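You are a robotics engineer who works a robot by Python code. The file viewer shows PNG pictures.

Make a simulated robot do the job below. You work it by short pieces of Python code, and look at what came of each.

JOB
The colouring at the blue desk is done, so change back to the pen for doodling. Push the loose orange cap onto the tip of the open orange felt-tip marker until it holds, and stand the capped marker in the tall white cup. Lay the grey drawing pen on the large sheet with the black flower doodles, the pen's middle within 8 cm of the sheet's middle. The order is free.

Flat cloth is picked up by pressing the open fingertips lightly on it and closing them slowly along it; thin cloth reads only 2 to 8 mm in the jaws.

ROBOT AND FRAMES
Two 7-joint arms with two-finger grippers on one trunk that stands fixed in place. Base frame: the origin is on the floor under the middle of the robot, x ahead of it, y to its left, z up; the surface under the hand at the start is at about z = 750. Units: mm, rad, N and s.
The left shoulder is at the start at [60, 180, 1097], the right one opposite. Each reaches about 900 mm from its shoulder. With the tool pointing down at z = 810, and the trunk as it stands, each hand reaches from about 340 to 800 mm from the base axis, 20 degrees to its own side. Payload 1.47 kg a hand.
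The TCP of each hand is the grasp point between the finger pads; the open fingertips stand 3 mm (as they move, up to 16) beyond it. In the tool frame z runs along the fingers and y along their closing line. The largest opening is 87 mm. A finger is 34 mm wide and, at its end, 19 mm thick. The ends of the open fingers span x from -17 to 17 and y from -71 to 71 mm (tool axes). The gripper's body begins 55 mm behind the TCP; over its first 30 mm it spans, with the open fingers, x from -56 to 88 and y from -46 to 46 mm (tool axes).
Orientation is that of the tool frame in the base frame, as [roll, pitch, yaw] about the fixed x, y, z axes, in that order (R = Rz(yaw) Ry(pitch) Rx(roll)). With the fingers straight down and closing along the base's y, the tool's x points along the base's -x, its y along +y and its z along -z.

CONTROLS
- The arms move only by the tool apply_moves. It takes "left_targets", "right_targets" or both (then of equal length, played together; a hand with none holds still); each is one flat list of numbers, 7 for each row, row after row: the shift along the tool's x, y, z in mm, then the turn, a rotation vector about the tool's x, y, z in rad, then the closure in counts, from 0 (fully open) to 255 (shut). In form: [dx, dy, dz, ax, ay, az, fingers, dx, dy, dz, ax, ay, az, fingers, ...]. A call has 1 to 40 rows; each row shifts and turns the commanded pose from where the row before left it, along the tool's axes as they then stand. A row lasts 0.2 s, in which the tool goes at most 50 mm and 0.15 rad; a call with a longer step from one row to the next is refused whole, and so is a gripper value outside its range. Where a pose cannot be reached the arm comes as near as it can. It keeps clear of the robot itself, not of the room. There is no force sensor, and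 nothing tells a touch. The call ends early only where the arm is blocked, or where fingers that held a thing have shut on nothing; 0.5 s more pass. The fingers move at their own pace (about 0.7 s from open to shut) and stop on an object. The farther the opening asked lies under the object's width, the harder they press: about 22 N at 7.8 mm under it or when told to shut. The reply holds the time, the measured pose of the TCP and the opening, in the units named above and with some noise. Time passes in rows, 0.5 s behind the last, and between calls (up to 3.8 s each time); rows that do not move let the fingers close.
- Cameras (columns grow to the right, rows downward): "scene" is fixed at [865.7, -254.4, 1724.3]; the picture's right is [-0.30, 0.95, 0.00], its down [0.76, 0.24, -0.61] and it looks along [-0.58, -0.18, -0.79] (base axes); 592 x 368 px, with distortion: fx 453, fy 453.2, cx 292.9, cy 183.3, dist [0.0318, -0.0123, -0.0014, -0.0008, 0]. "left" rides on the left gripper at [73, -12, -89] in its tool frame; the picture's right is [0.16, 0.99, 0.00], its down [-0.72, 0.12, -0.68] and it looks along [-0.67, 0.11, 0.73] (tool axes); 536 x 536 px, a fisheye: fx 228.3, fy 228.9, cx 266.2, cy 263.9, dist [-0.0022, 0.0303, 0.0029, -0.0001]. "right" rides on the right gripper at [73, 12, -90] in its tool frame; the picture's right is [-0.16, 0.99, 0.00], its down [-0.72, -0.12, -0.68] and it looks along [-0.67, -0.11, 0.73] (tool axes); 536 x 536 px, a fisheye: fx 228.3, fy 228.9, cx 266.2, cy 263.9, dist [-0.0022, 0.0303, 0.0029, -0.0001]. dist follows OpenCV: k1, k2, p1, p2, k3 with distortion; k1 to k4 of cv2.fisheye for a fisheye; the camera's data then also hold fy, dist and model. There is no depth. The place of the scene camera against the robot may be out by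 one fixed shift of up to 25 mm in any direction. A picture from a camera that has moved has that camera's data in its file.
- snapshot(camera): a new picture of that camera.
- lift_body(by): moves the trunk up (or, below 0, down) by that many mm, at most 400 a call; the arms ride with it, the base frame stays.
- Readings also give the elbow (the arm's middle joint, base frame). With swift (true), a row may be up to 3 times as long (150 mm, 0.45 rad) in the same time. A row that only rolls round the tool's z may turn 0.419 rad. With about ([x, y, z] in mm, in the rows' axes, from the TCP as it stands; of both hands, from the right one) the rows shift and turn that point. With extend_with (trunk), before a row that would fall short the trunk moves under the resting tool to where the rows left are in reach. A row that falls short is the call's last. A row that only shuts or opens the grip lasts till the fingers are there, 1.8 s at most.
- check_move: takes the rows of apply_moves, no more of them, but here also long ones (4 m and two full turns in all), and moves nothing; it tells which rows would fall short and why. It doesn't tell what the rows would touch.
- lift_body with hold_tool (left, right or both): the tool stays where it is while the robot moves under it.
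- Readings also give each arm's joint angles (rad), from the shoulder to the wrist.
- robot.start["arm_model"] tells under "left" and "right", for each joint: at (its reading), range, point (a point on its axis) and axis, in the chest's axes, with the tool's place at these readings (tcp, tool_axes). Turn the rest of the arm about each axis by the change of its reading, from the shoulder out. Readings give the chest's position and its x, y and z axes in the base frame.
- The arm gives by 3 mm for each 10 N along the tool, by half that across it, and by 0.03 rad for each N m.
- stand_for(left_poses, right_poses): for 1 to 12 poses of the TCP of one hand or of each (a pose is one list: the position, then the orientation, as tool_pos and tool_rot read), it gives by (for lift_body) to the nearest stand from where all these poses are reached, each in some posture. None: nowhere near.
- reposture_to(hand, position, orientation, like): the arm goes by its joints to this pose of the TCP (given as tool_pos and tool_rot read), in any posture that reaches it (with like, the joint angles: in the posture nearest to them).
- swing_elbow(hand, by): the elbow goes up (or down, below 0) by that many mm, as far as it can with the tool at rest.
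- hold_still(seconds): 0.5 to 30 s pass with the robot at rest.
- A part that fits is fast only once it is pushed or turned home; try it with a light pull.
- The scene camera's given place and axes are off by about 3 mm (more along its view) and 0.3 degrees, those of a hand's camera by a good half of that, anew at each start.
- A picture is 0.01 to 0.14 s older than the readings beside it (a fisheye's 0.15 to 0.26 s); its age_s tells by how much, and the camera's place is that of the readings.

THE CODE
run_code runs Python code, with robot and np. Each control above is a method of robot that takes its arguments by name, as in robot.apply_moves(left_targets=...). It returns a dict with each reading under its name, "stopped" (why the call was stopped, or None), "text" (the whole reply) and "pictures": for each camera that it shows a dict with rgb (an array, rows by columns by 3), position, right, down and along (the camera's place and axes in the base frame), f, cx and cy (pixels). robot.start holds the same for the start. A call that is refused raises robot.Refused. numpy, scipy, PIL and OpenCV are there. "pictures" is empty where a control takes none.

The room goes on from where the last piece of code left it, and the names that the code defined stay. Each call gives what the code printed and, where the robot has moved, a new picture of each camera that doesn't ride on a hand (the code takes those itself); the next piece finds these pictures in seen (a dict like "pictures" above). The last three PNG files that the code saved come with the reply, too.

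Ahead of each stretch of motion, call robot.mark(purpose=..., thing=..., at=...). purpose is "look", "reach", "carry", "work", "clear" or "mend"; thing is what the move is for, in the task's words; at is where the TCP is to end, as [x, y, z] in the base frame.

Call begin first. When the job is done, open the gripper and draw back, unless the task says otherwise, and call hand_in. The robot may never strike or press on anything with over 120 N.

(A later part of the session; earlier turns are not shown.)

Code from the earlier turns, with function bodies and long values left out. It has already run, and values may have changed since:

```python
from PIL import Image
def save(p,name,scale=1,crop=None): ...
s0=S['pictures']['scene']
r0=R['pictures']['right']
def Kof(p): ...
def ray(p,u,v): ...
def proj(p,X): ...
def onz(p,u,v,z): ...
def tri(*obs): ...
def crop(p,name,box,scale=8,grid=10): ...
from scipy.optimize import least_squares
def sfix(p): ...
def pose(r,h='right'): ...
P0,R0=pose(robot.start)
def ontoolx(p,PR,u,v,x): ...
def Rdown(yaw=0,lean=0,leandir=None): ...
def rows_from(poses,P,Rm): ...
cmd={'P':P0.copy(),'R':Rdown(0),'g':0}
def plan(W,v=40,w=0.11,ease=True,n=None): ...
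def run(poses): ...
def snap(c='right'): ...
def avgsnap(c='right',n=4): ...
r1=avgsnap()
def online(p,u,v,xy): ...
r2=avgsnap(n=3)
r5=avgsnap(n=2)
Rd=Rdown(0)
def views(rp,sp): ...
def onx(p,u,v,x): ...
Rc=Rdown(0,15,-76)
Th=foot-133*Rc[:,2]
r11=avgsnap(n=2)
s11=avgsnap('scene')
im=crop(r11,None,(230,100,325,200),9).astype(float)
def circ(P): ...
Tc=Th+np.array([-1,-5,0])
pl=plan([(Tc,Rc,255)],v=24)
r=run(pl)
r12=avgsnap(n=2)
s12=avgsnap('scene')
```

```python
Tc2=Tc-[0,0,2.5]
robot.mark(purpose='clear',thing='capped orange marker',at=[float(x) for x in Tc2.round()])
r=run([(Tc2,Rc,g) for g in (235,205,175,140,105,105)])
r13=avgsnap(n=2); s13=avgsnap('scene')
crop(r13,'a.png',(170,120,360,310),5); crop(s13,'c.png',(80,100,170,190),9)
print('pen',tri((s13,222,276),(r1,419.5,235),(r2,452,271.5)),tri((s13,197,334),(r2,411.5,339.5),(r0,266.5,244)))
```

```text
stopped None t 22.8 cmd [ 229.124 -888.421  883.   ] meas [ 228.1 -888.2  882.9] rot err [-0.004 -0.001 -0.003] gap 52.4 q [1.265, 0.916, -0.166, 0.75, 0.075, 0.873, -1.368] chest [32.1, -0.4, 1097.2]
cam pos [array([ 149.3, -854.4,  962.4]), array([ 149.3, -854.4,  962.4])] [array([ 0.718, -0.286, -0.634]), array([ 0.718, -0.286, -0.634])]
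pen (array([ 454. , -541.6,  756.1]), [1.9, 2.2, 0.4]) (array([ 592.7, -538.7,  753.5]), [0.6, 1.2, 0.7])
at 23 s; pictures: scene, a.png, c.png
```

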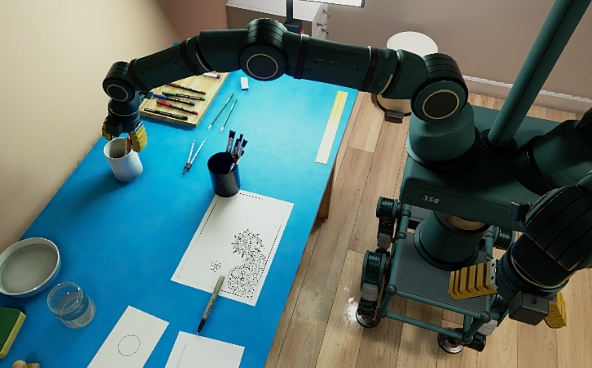

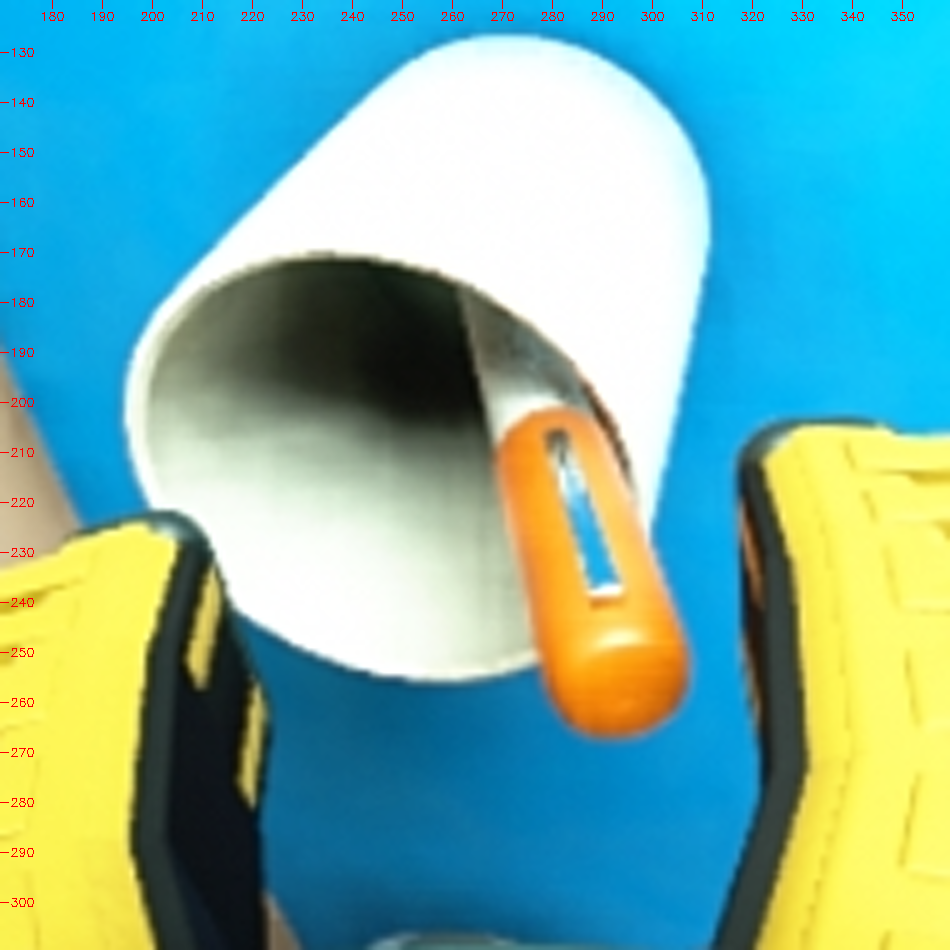

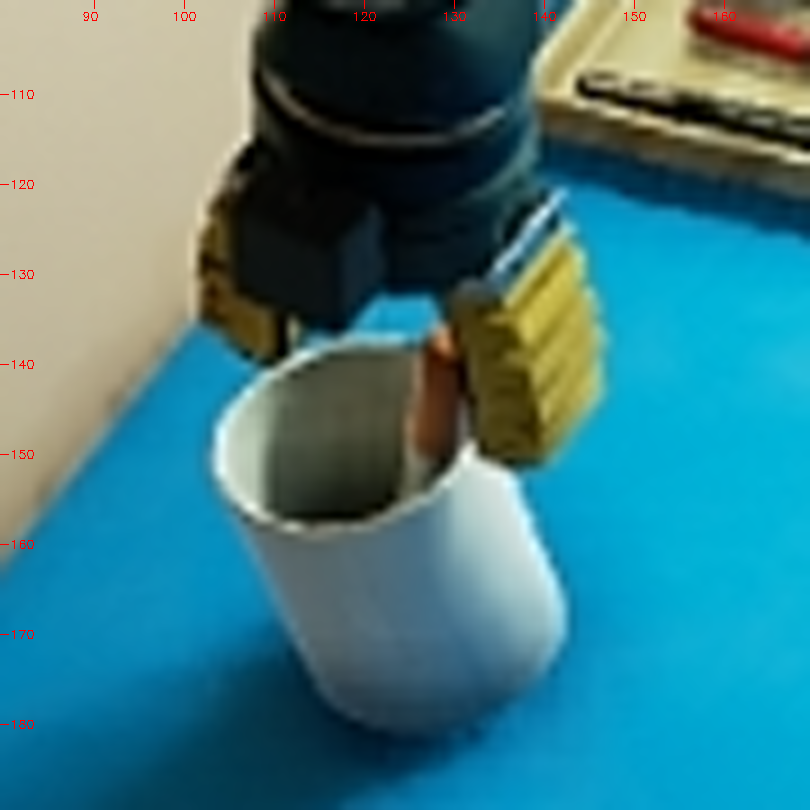

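```python
Tu=Tc2-50*Rc[:,2]+3*Rc[:,1]
robot.mark(purpose='clear',thing='capped orange marker',at=[float(x) for x in Tu.round()])
r=run([(Tc2+(Tu-Tc2)*f,Rc,105) for f in (0.2,0.55,1)])
robot.mark(purpose='reach',thing='grey drawing pen',at=[521,-541,805])
pl=plan([((300,-800,955),Rdown(0,9,-76),115),((495,-570,870),Rdown(0,1,-76),145),((521,-541,805),Rd,155)],v=38); pl.append(pl[-1])
r=run(pl)
r14=avgsnap(n=2); s14=avgsnap('scene'); PR14=pose(r)
save(r14,'r.png',2); crop(r14,'a.png',(190,110,350,320),5); crop(s14,'c.png',(90,115,160,190),9)
```

```text
stopped None t 23.9 cmd [ 226.017 -872.961  930.543] meas [ 226.5 -873.8  931.9] rot err [ 0.001 -0.     0.002] gap 52.4 q [1.243, 0.778, -0.173, 0.888, 0.061, 0.876, -1.365] chest [32.2, -0.5, 1097.2]
stopped None t 27.8 cmd [ 521. -541.  805.] meas [ 520.7 -540.6  803.8] rot err [-0.003  0.003 -0.001] gap 36.1 q [0.522, 0.892, -0.264, 1.349, -0.113, 0.702, -0.586] chest [32.2, -0.5, 1097.2]
cam pos [array([ 448.3, -529.3,  894.4]), array([ 448.3, -529.3,  894.4])] [array([ 0.669, -0.11 , -0.735]), array([ 0.669, -0.11 , -0.735])]
at 28 s; pictures: scene, r.png, a.png, c.png
```

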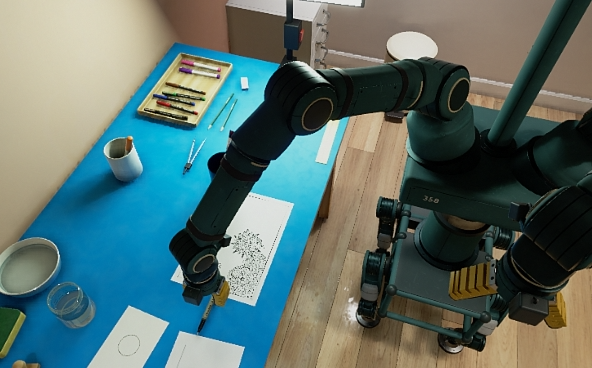

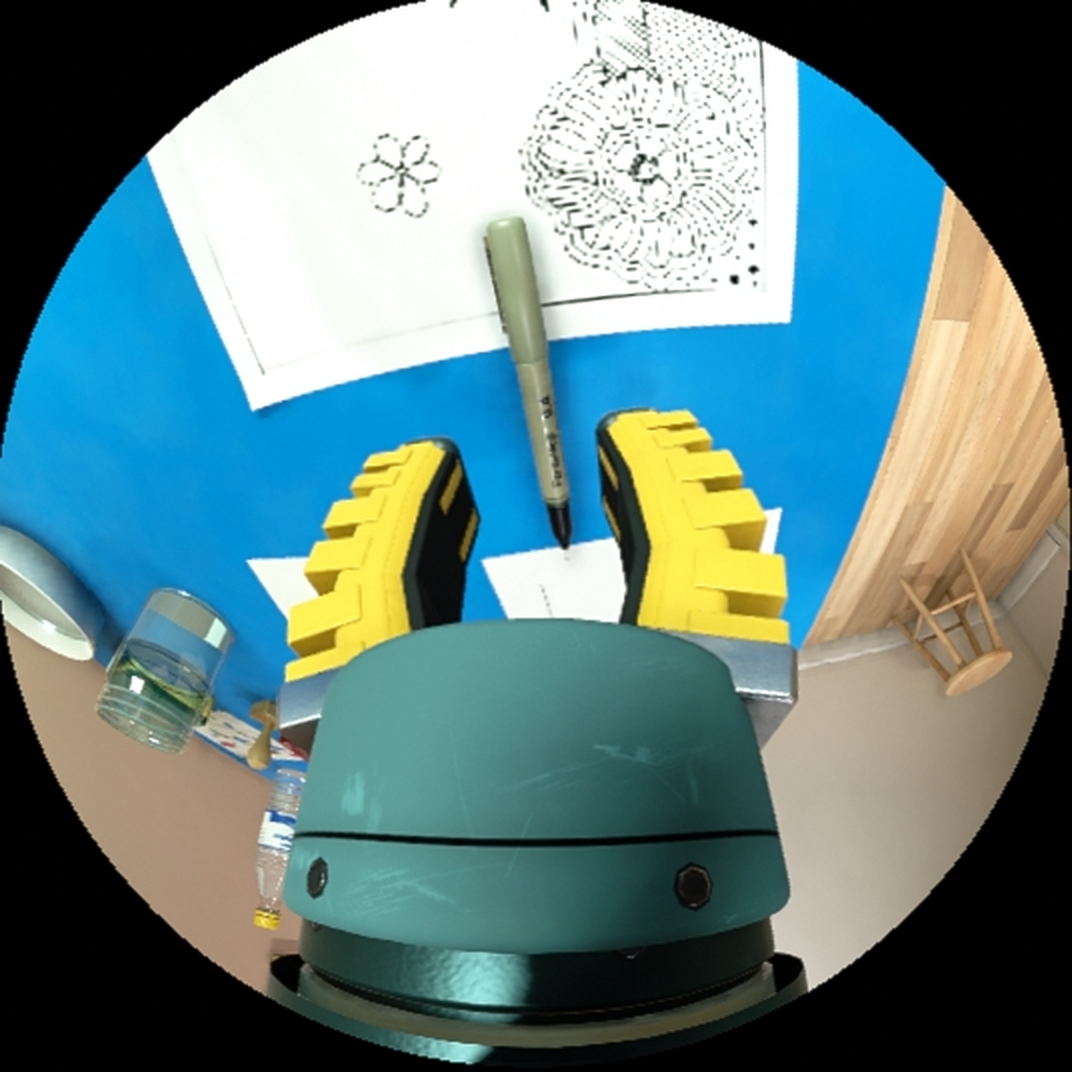

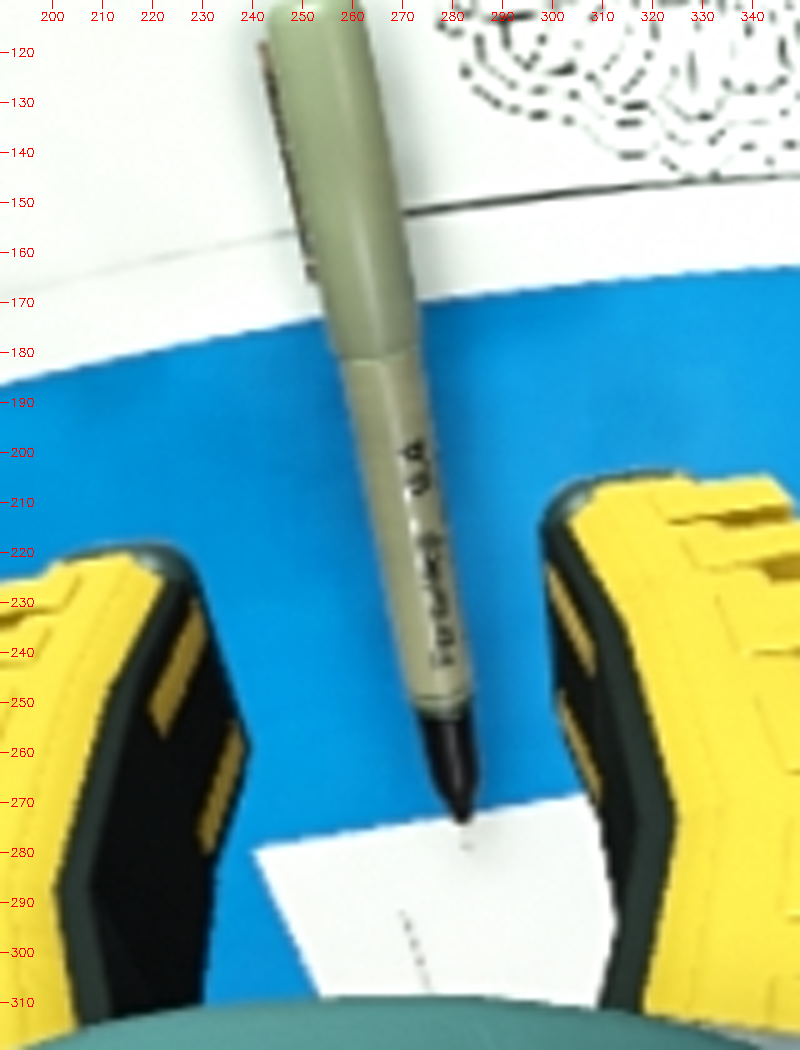

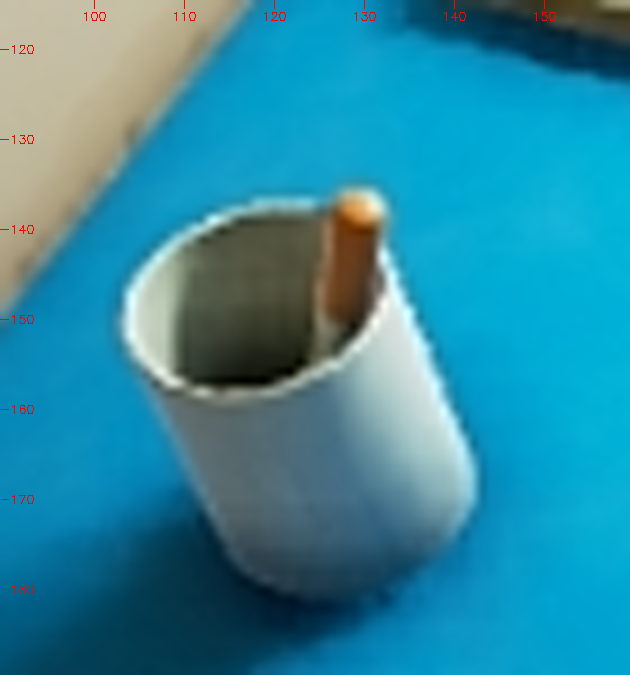

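```python
for uv in [(252,108.5),(265.2,180.5),(272.5,220),(278.2,251),(282.8,279)]: print(uv,onz(r14,*uv,755.5).round(1))
print('w',np.linalg.norm(onz(r14,261.5,202,755.5)-onz(r14,277,199,755.5)))
print('sheet',onz(r14,126.5,205,750),onz(r14,395,161.3,750),tri((r14,395,161.3),(r0,303.2,203.3)),tri((r14,126.5,205),(r0,210,217.3)))
for nm,p,l in (('open36',r14,[(210,218.8),(220,218),(226,220.5),(229,226),(298,215),(301,208),(310,204.5),(322,203.8)]),('closed',r5,[(232,215),(245,215),(251,217.5),(254.5,223),(271,220),(273,213.5),(280,209.5),(295,206.8)])):
    Rt=np.array([p['right'],p['down'],p['along']]).T@np.array([r0['right'],r0['down'],r0['along']])@R0
    Pt=p['position']-Rt@np.array([73.3,12,-89.7])
    print(nm,[ontoolx(p,(Pt,Rt),*uv,10) for uv in l])
```

```text
(252, 108.5) [ 456.5 -539.   755.5]
(265.2, 180.5) [ 503.1 -539.2  755.5]
(272.5, 220) [ 533.7 -538.9  755.5]
(278.2, 251) [ 562.7 -538.6  755.5]
(282.8, 279) [ 595.  -538.6  755.5]
w 10.67813055326594
sheet [ 500.059 -649.771  750.   ] [ 498.822 -447.599  750.   ] (array([ 502.2, -441.8,  739.3]), [0.4, 0.4]) (array([ 504.7, -660.8,  736.6]), [0.2, 0.2])
open36 [array([ 10. , -32. ,  24.8]), array([ 10. , -25.5,  23.7]), array([ 10. , -21.2,  19.6]), array([ 10. , -18.5,  13.2]), array([10. , 18.9, 14.8]), array([10. , 21.4, 21.9]), array([10. , 27. , 24.8]), array([10. , 33.8, 24.1])]
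closed [array([ 10. , -18.3,  24.9]), array([ 10. , -10.3,  22.5]), array([10. , -6.6, 18.7]), array([10. , -4.4, 12.4]), array([10. ,  4.4, 13.1]), array([10. ,  5.6, 19.7]), array([10. ,  9.7, 23.1]), array([10. , 18.3, 24.1])]
at 28 s; pictures: none, as the robot has not moved
```

```python
r=robot.hold_still(seconds=0.5); print(pose(r)[0])
r15=avgsnap(n=2)
a=np.hstack([crop(r14,None,(110,185,150,225),10),crop(r14,None,(375,140,415,180),10)])
b=np.hstack([crop(r15,None,(110,185,150,225),10),crop(r15,None,(375,140,415,180),10)])
Image.fromarray(np.vstack([a,b])).save('a.png')
crop(r15,'b.png',(190,100,350,320),5)
```

```text
[ 520.4 -540.7  804.1]
cam pos [array([ 447.9, -529.4,  894.7]), array([ 447.9, -529.4,  894.7])] [array([ 0.67 , -0.111, -0.734]), array([ 0.67 , -0.111, -0.734])]
at 28 s; pictures: scene, a.png, b.png
```

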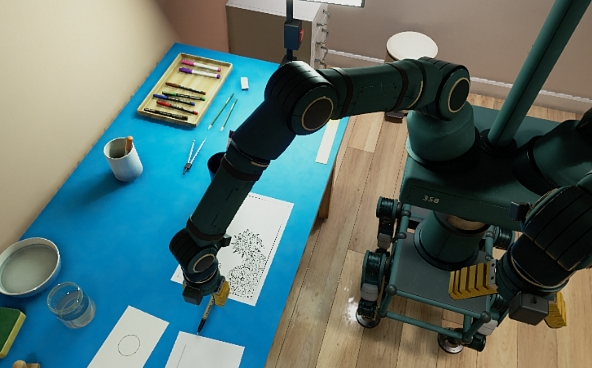

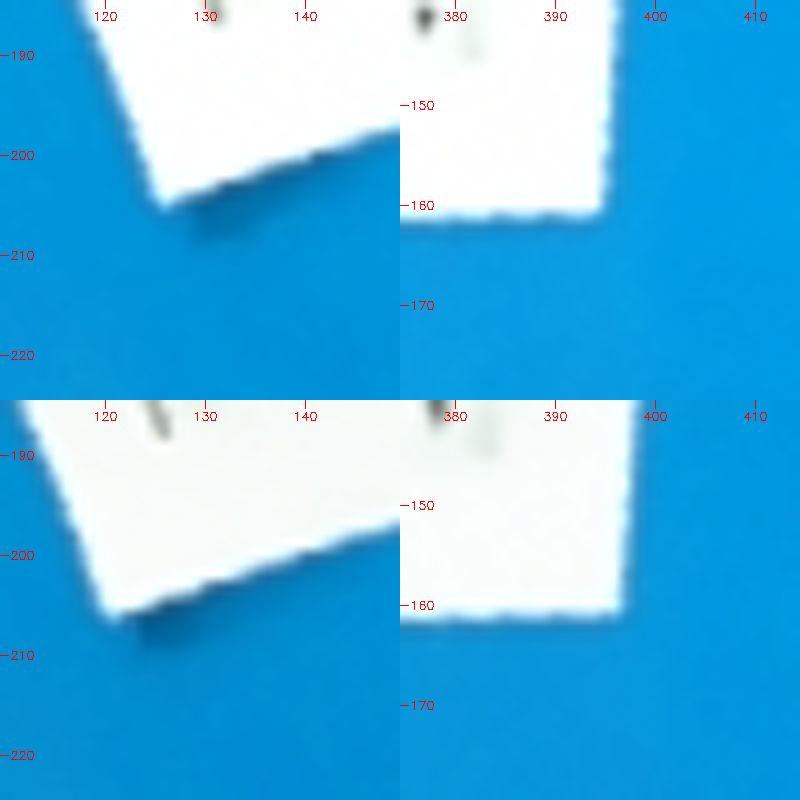

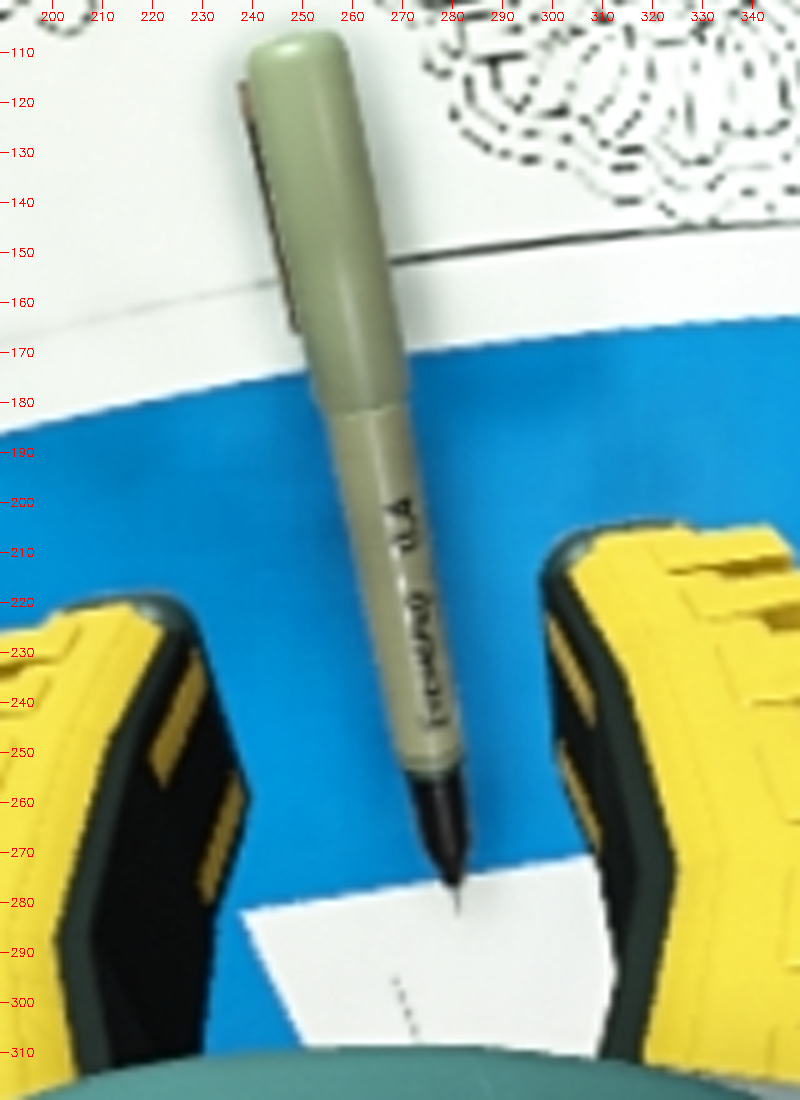

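```python
A=onz(r15,119.8,206.8,750);B=onz(r15,396.8,161.2,750); wd=np.linalg.norm(A-B); print(A,B,wd,'desk',r15['position'][2]-(r15['position'][2]-750)*210/wd)
pp=[onz(r15,*uv,755.5) for uv in [(248.5,106),(262.7,181.5),(269.3,220),(276,254),(281,282)]]; print(pp)
Tp=np.array([524,pp[2][1]-1.8,766.])
robot.mark(purpose='reach',thing='grey drawing pen',at=[float(x) for x in Tp.round()])
p0=cmd['P'].copy()
r=run([(p0+(Tp-p0)*f,Rd,g) for f,g in ((.25,165),(.6,175),(.85,175),(.97,175),(1,175))])
r16=avgsnap(n=2)
crop(r16,'b.png',(190,100,350,320),5)
```

```text
[ 499.764 -657.603  750.   ] [ 498.572 -446.139  750.   ] 211.46727118800376 desk 751.0040047318499
[array([ 454.45 , -540.914,  755.5  ]), array([ 503.406, -541.054,  755.5  ]), array([ 533.316, -541.375,  755.5  ]), array([ 565.562, -540.898,  755.5  ]), array([ 598.87 , -540.744,  755.5  ])]
stopped None t 29.6 cmd [ 524.    -543.175  766.   ] meas [ 524.5 -542.9  765.8] rot err [-0.003  0.003 -0.001] gap 29.5 q [0.552, 0.983, -0.251, 1.281, -0.106, 0.675, -0.592] chest [32.1, -0.4, 1097.2]
cam pos [array([ 451.5, -530.5,  856.3]), array([ 451.5, -530.5,  856.3])] [array([ 0.669, -0.111, -0.735]), array([ 0.669, -0.111, -0.735])]
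at 30 s; pictures: scene, b.png
```

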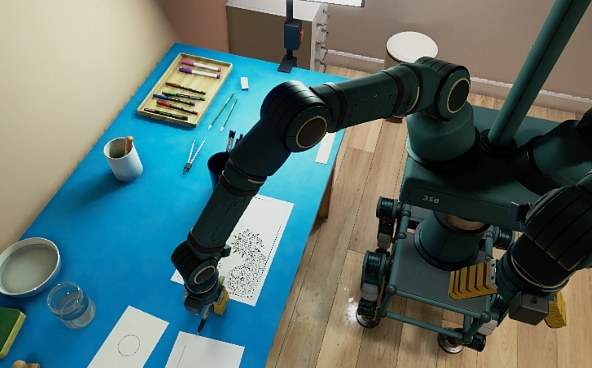

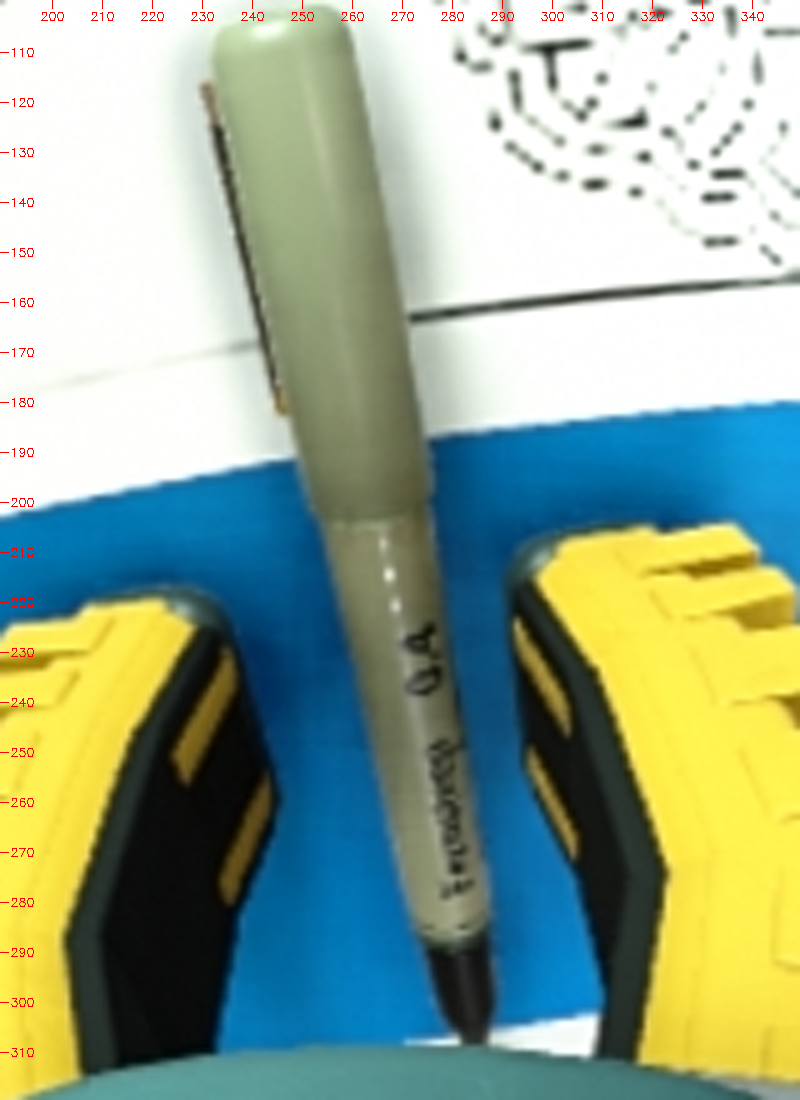

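```python
Tp2=Tp+[0,2,-1]
robot.mark(purpose='reach',thing='grey drawing pen',at=[float(x) for x in Tp2.round()])
r=run([(Tp2,Rd,g) for g in (190,210,230,255,255,255)])
r17=avgsnap(n=2)
crop(r17,'b.png',(190,100,350,320),5)
```

```text
stopped None t 31.3 cmd [ 524.    -541.175  765.   ] meas [ 524.3 -541.2  766.3] rot err [-0.002 -0.001 -0.002] gap 3.0 q [0.548, 0.979, -0.251, 1.29, -0.106, 0.668, -0.59] chest [31.9, -0.2, 1097.2]
cam pos [array([ 452.2, -528.6,  856.2]), array([ 452.2, -528.6,  856.2])] [array([ 0.671, -0.111, -0.733]), array([ 0.671, -0.111, -0.733])]
at 31 s; pictures: scene, b.png
```

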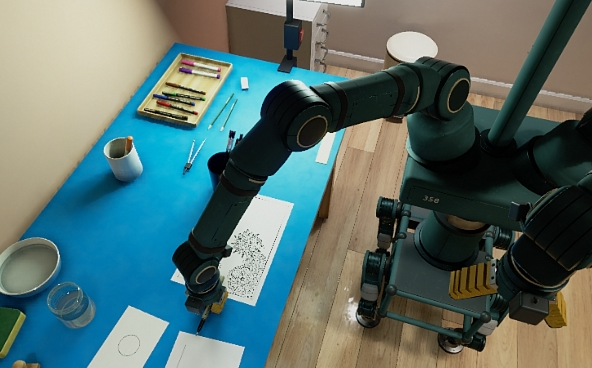

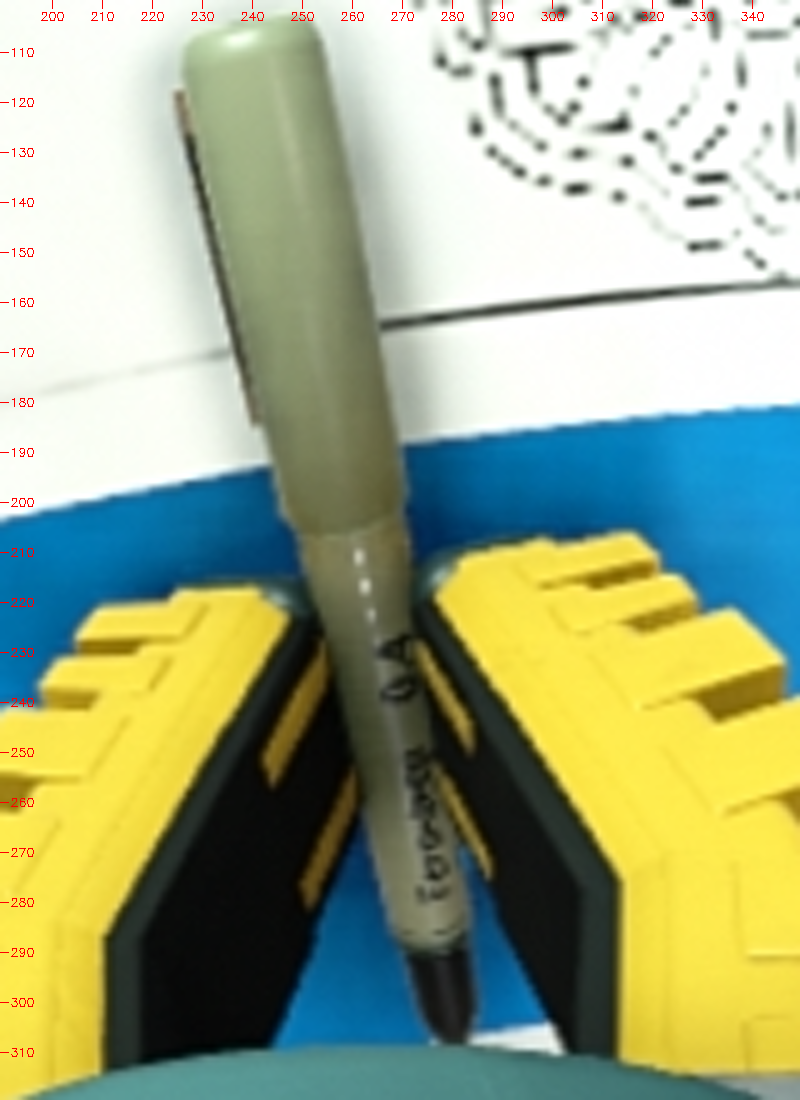

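```python
crop(s13,'a.png',(200,120,260,200),10)
crop(r0,'b.png',(115,20,210,115),9)
for X in [(255,-537,856),(255,-570,856),(255,-570,920)]: print(proj(r0,X),proj(s13,X))
print(robot.check_move(right_targets=rows_from([((520,-541,800),Rd,255),((355,-547,800),Rd,255),((355,-547,767),Rd,255),((375,-530,930),Rd,100)],cmd['P'],cmd['R']))['text'])
```

```text
[229.508  97.992] [250.287 186.178]
[206.481 103.53 ] [237.549 182.908]
[193.469 106.984] [234.857 166.083]
every row is in reach
at 31 s; pictures: scene, a.png, b.png
```

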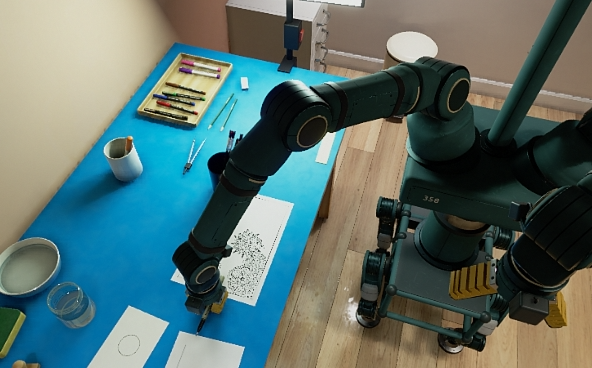

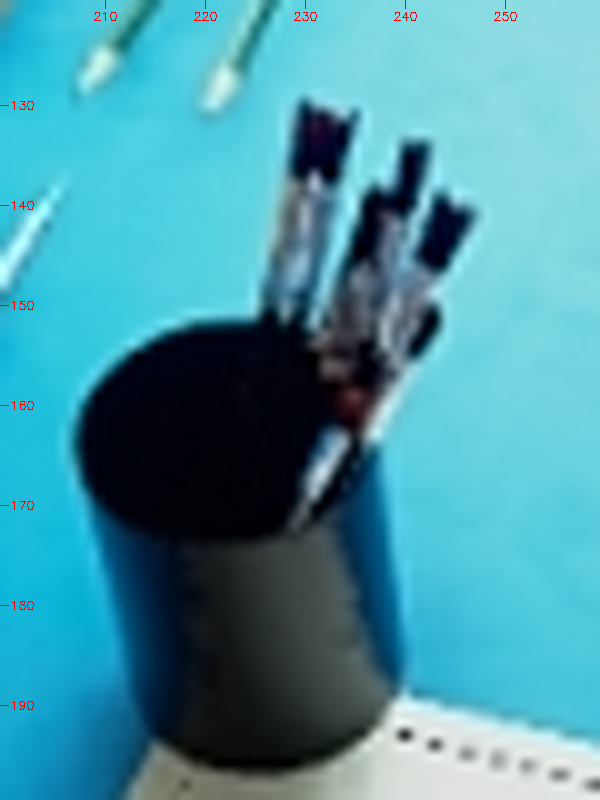

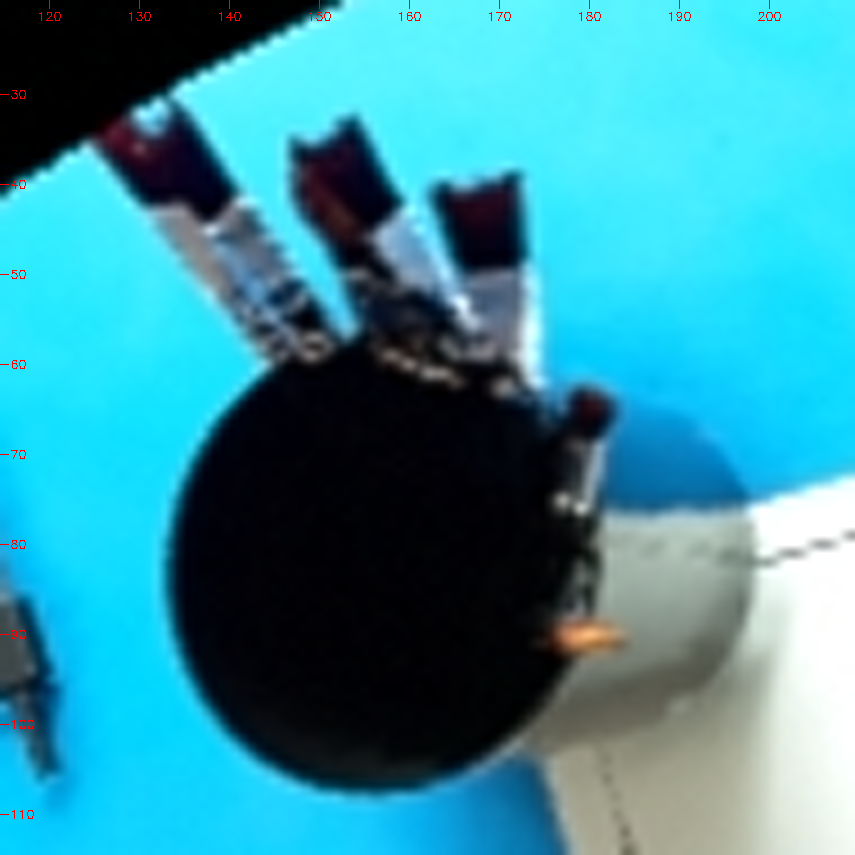

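```python
print(tri((r0,179,90),(s13,234.5,159)))
Tq=np.array([362,-544,767.])
robot.mark(purpose='carry',thing='grey drawing pen',at=[362,-544,767])
pl=plan([((518,-541.3,795),Rd,255),((445,-542.5,815),Rd,255),((367,-544,793),Rd,255),(Tq+[0,0,2],Rd,255)],v=26); pl.append((Tq,Rd,255))
r=run(pl)
r18=avgsnap(n=2)
save(r18,'r.png',2)
```

```text
(array([ 229.9, -582.7,  913.2]), [0.9, 0.9])
stopped None t 34.2 cmd [ 362. -544.  767.] meas [ 362.4 -544.3  767.2] rot err [-0.002  0.001 -0.002] gap 0.3 q [0.719, 0.738, -0.253, 1.805, -0.154, 0.344, -0.745] chest [32.1, -0.4, 1097.2]
cam pos [array([ 289.6, -532.3,  856.8]), array([ 289.6, -532.3,  856.8])] [array([ 0.67 , -0.111, -0.734]), array([ 0.67 , -0.111, -0.734])]
at 34 s; pictures: scene, r.png
```

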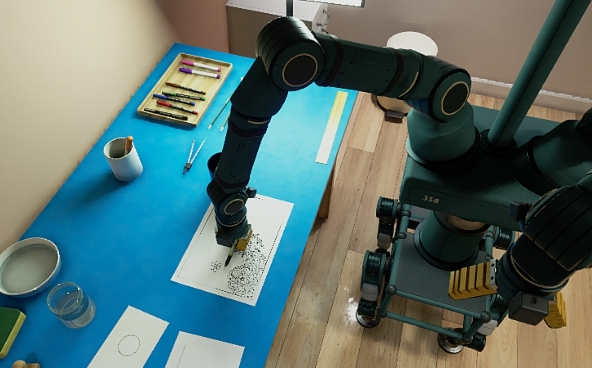

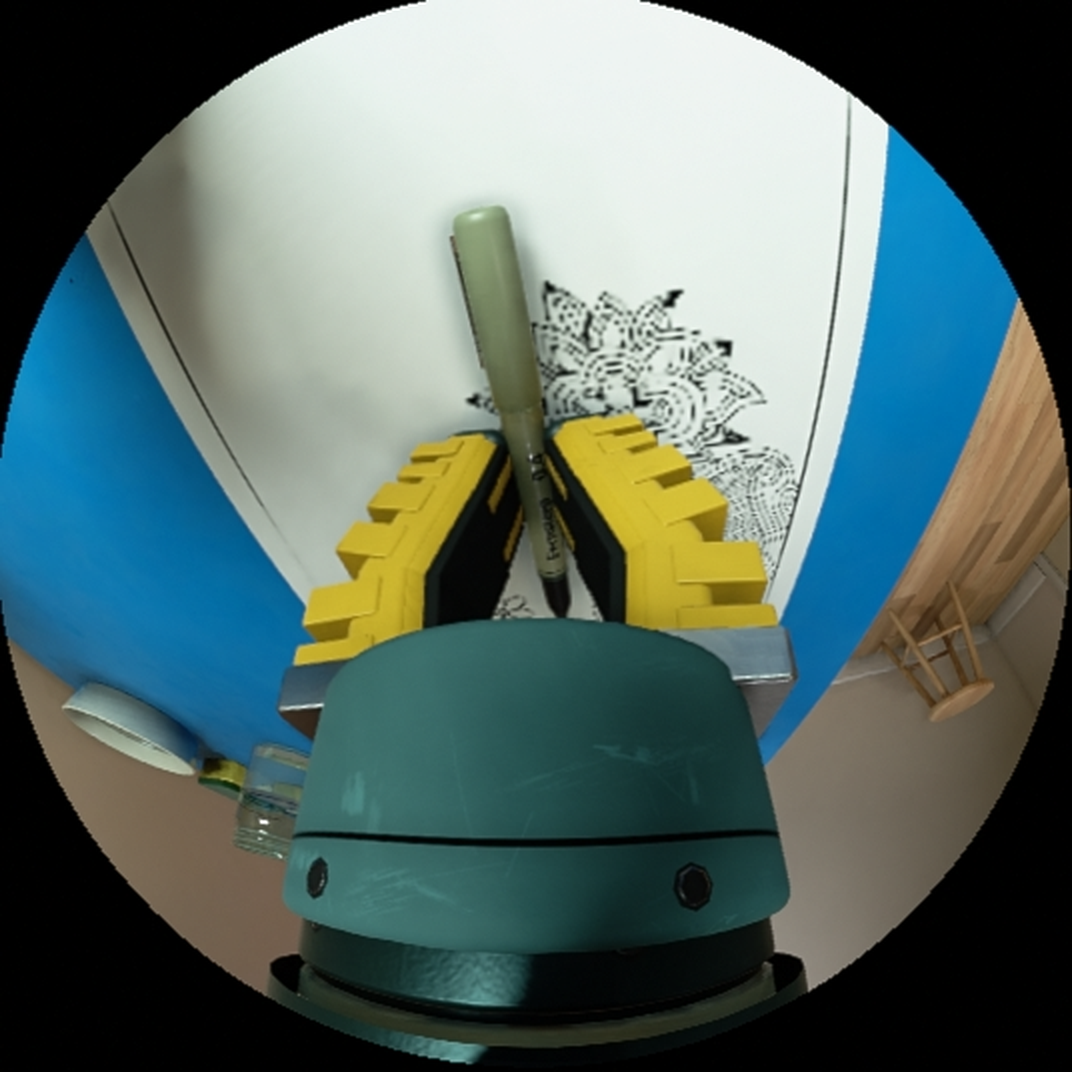

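```python
robot.mark(purpose='clear',thing='grey drawing pen',at=[368,-535,970])
first=[(Tq,Rd,g) for g in (232,212,190,165)]
g0=cmd['g']; cmd['g']=165
pl=plan([((362,-544,810),Rd,140),((368,-535,970),Rd,0)],v=38); cmd['g']=g0
r=run(first+pl)
r19=avgsnap(n=2); s19=avgsnap('scene')
save(r19,'r.png',2); save(s19,'s.png',3)
d=np.abs(s19['rgb'].astype(int)-s0['rgb']).max(2); Image.fromarray(np.clip(d*3,0,255).astype(np.uint8)).resize((1184,736)).save('d.png')
```

```text
stopped None t 37.2 cmd [ 368. -535.  970.] meas [ 370.  -535.7  970.2] rot err [ 0.005 -0.003 -0.001] gap 87.1 q [0.538, 0.297, -0.302, 1.873, -0.216, 0.738, -0.67] chest [31.9, -0.3, 1097.2]
cam pos [array([ 295.1, -522.8, 1059.3]), array([ 295.1, -522.8, 1059.3])] [array([ 0.673, -0.106, -0.732]), array([ 0.673, -0.106, -0.732])]
at 37 s; pictures: scene, r.png, s.png, d.png
```

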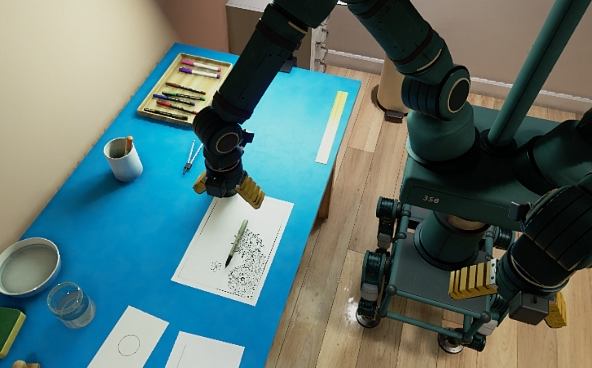

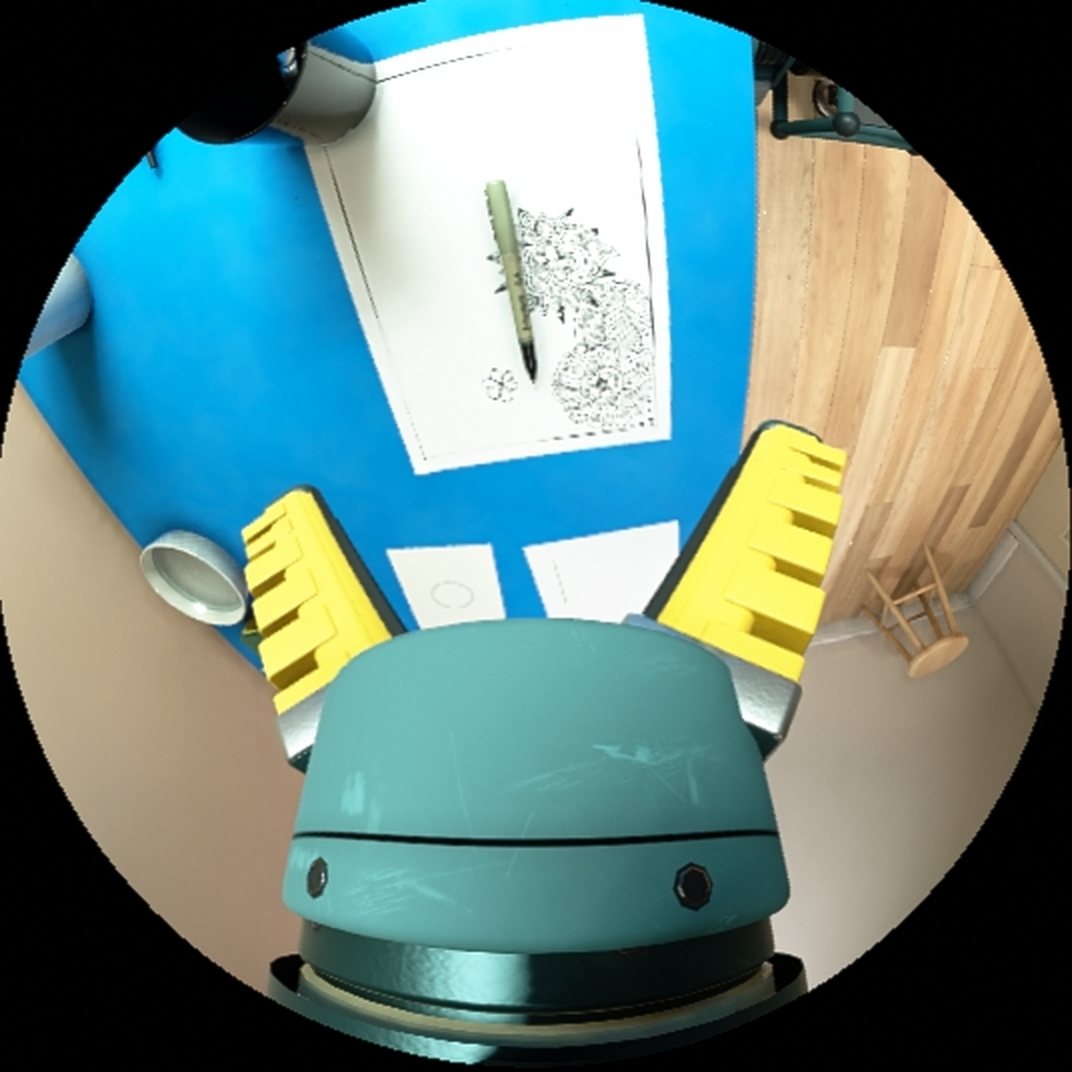

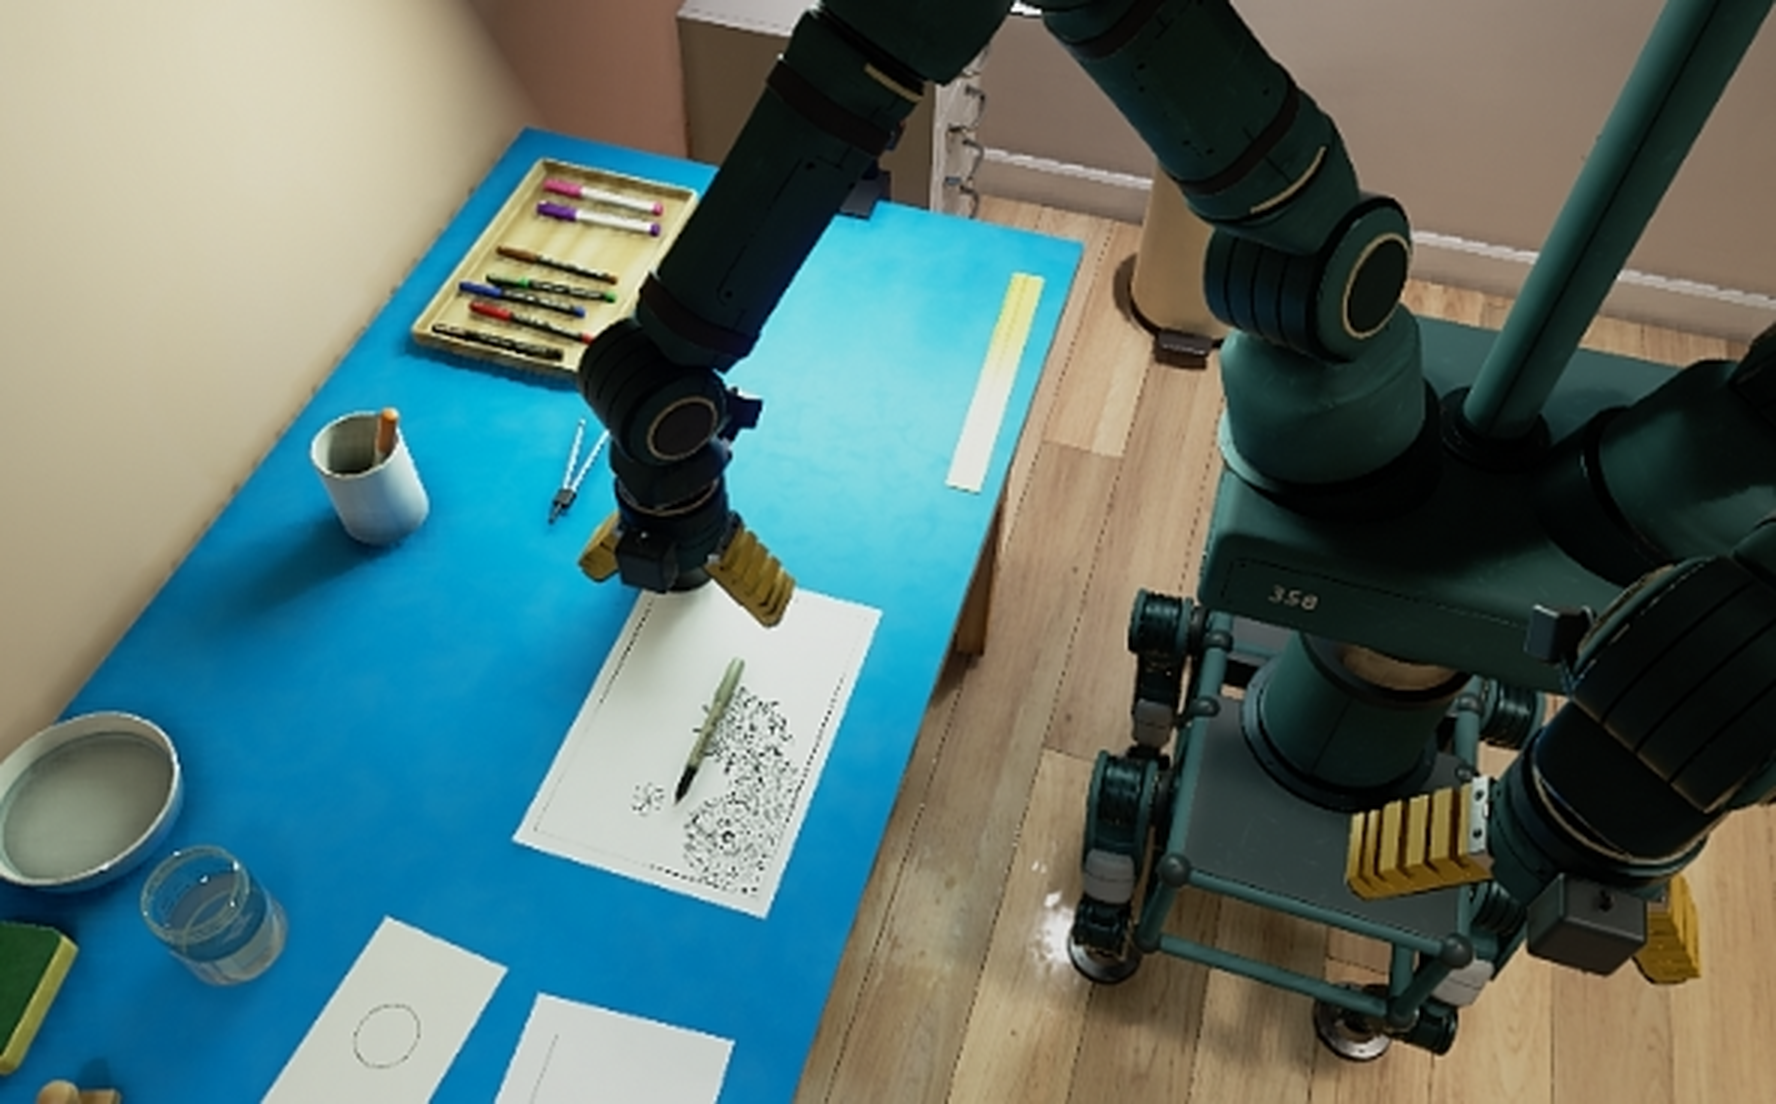

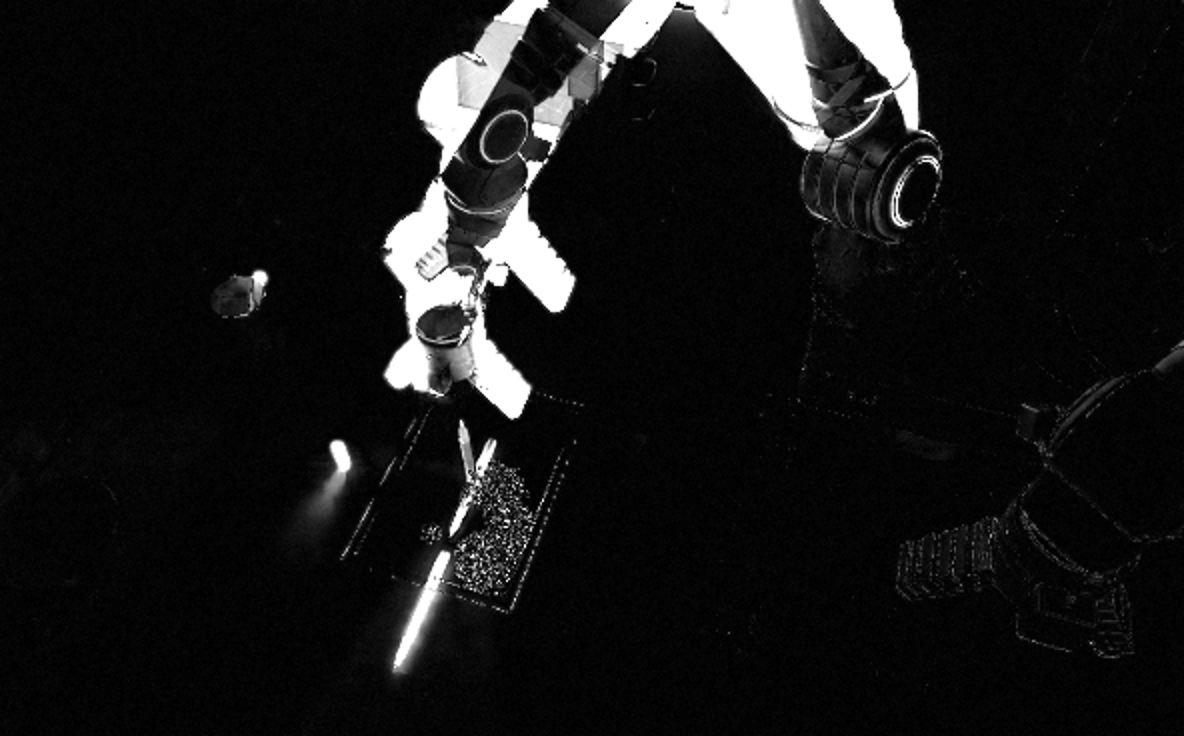

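```python
pm=(onz(s19,246,219.5,756)+onz(s19,224.7,268.5,756))/2
sm=(onz(s19,170,279.5,750)+onz(s19,293.7,203.2,750))/2
print(pm,sm,np.linalg.norm((pm-sm)[:2]))
```

```text
[ 361.194 -542.659  756.   ] [ 347.584 -549.146  750.   ] 15.07694124781001
at 37 s; pictures: none, as the robot has not moved
```

Request:
hand_in()

```text
Handed in.
```

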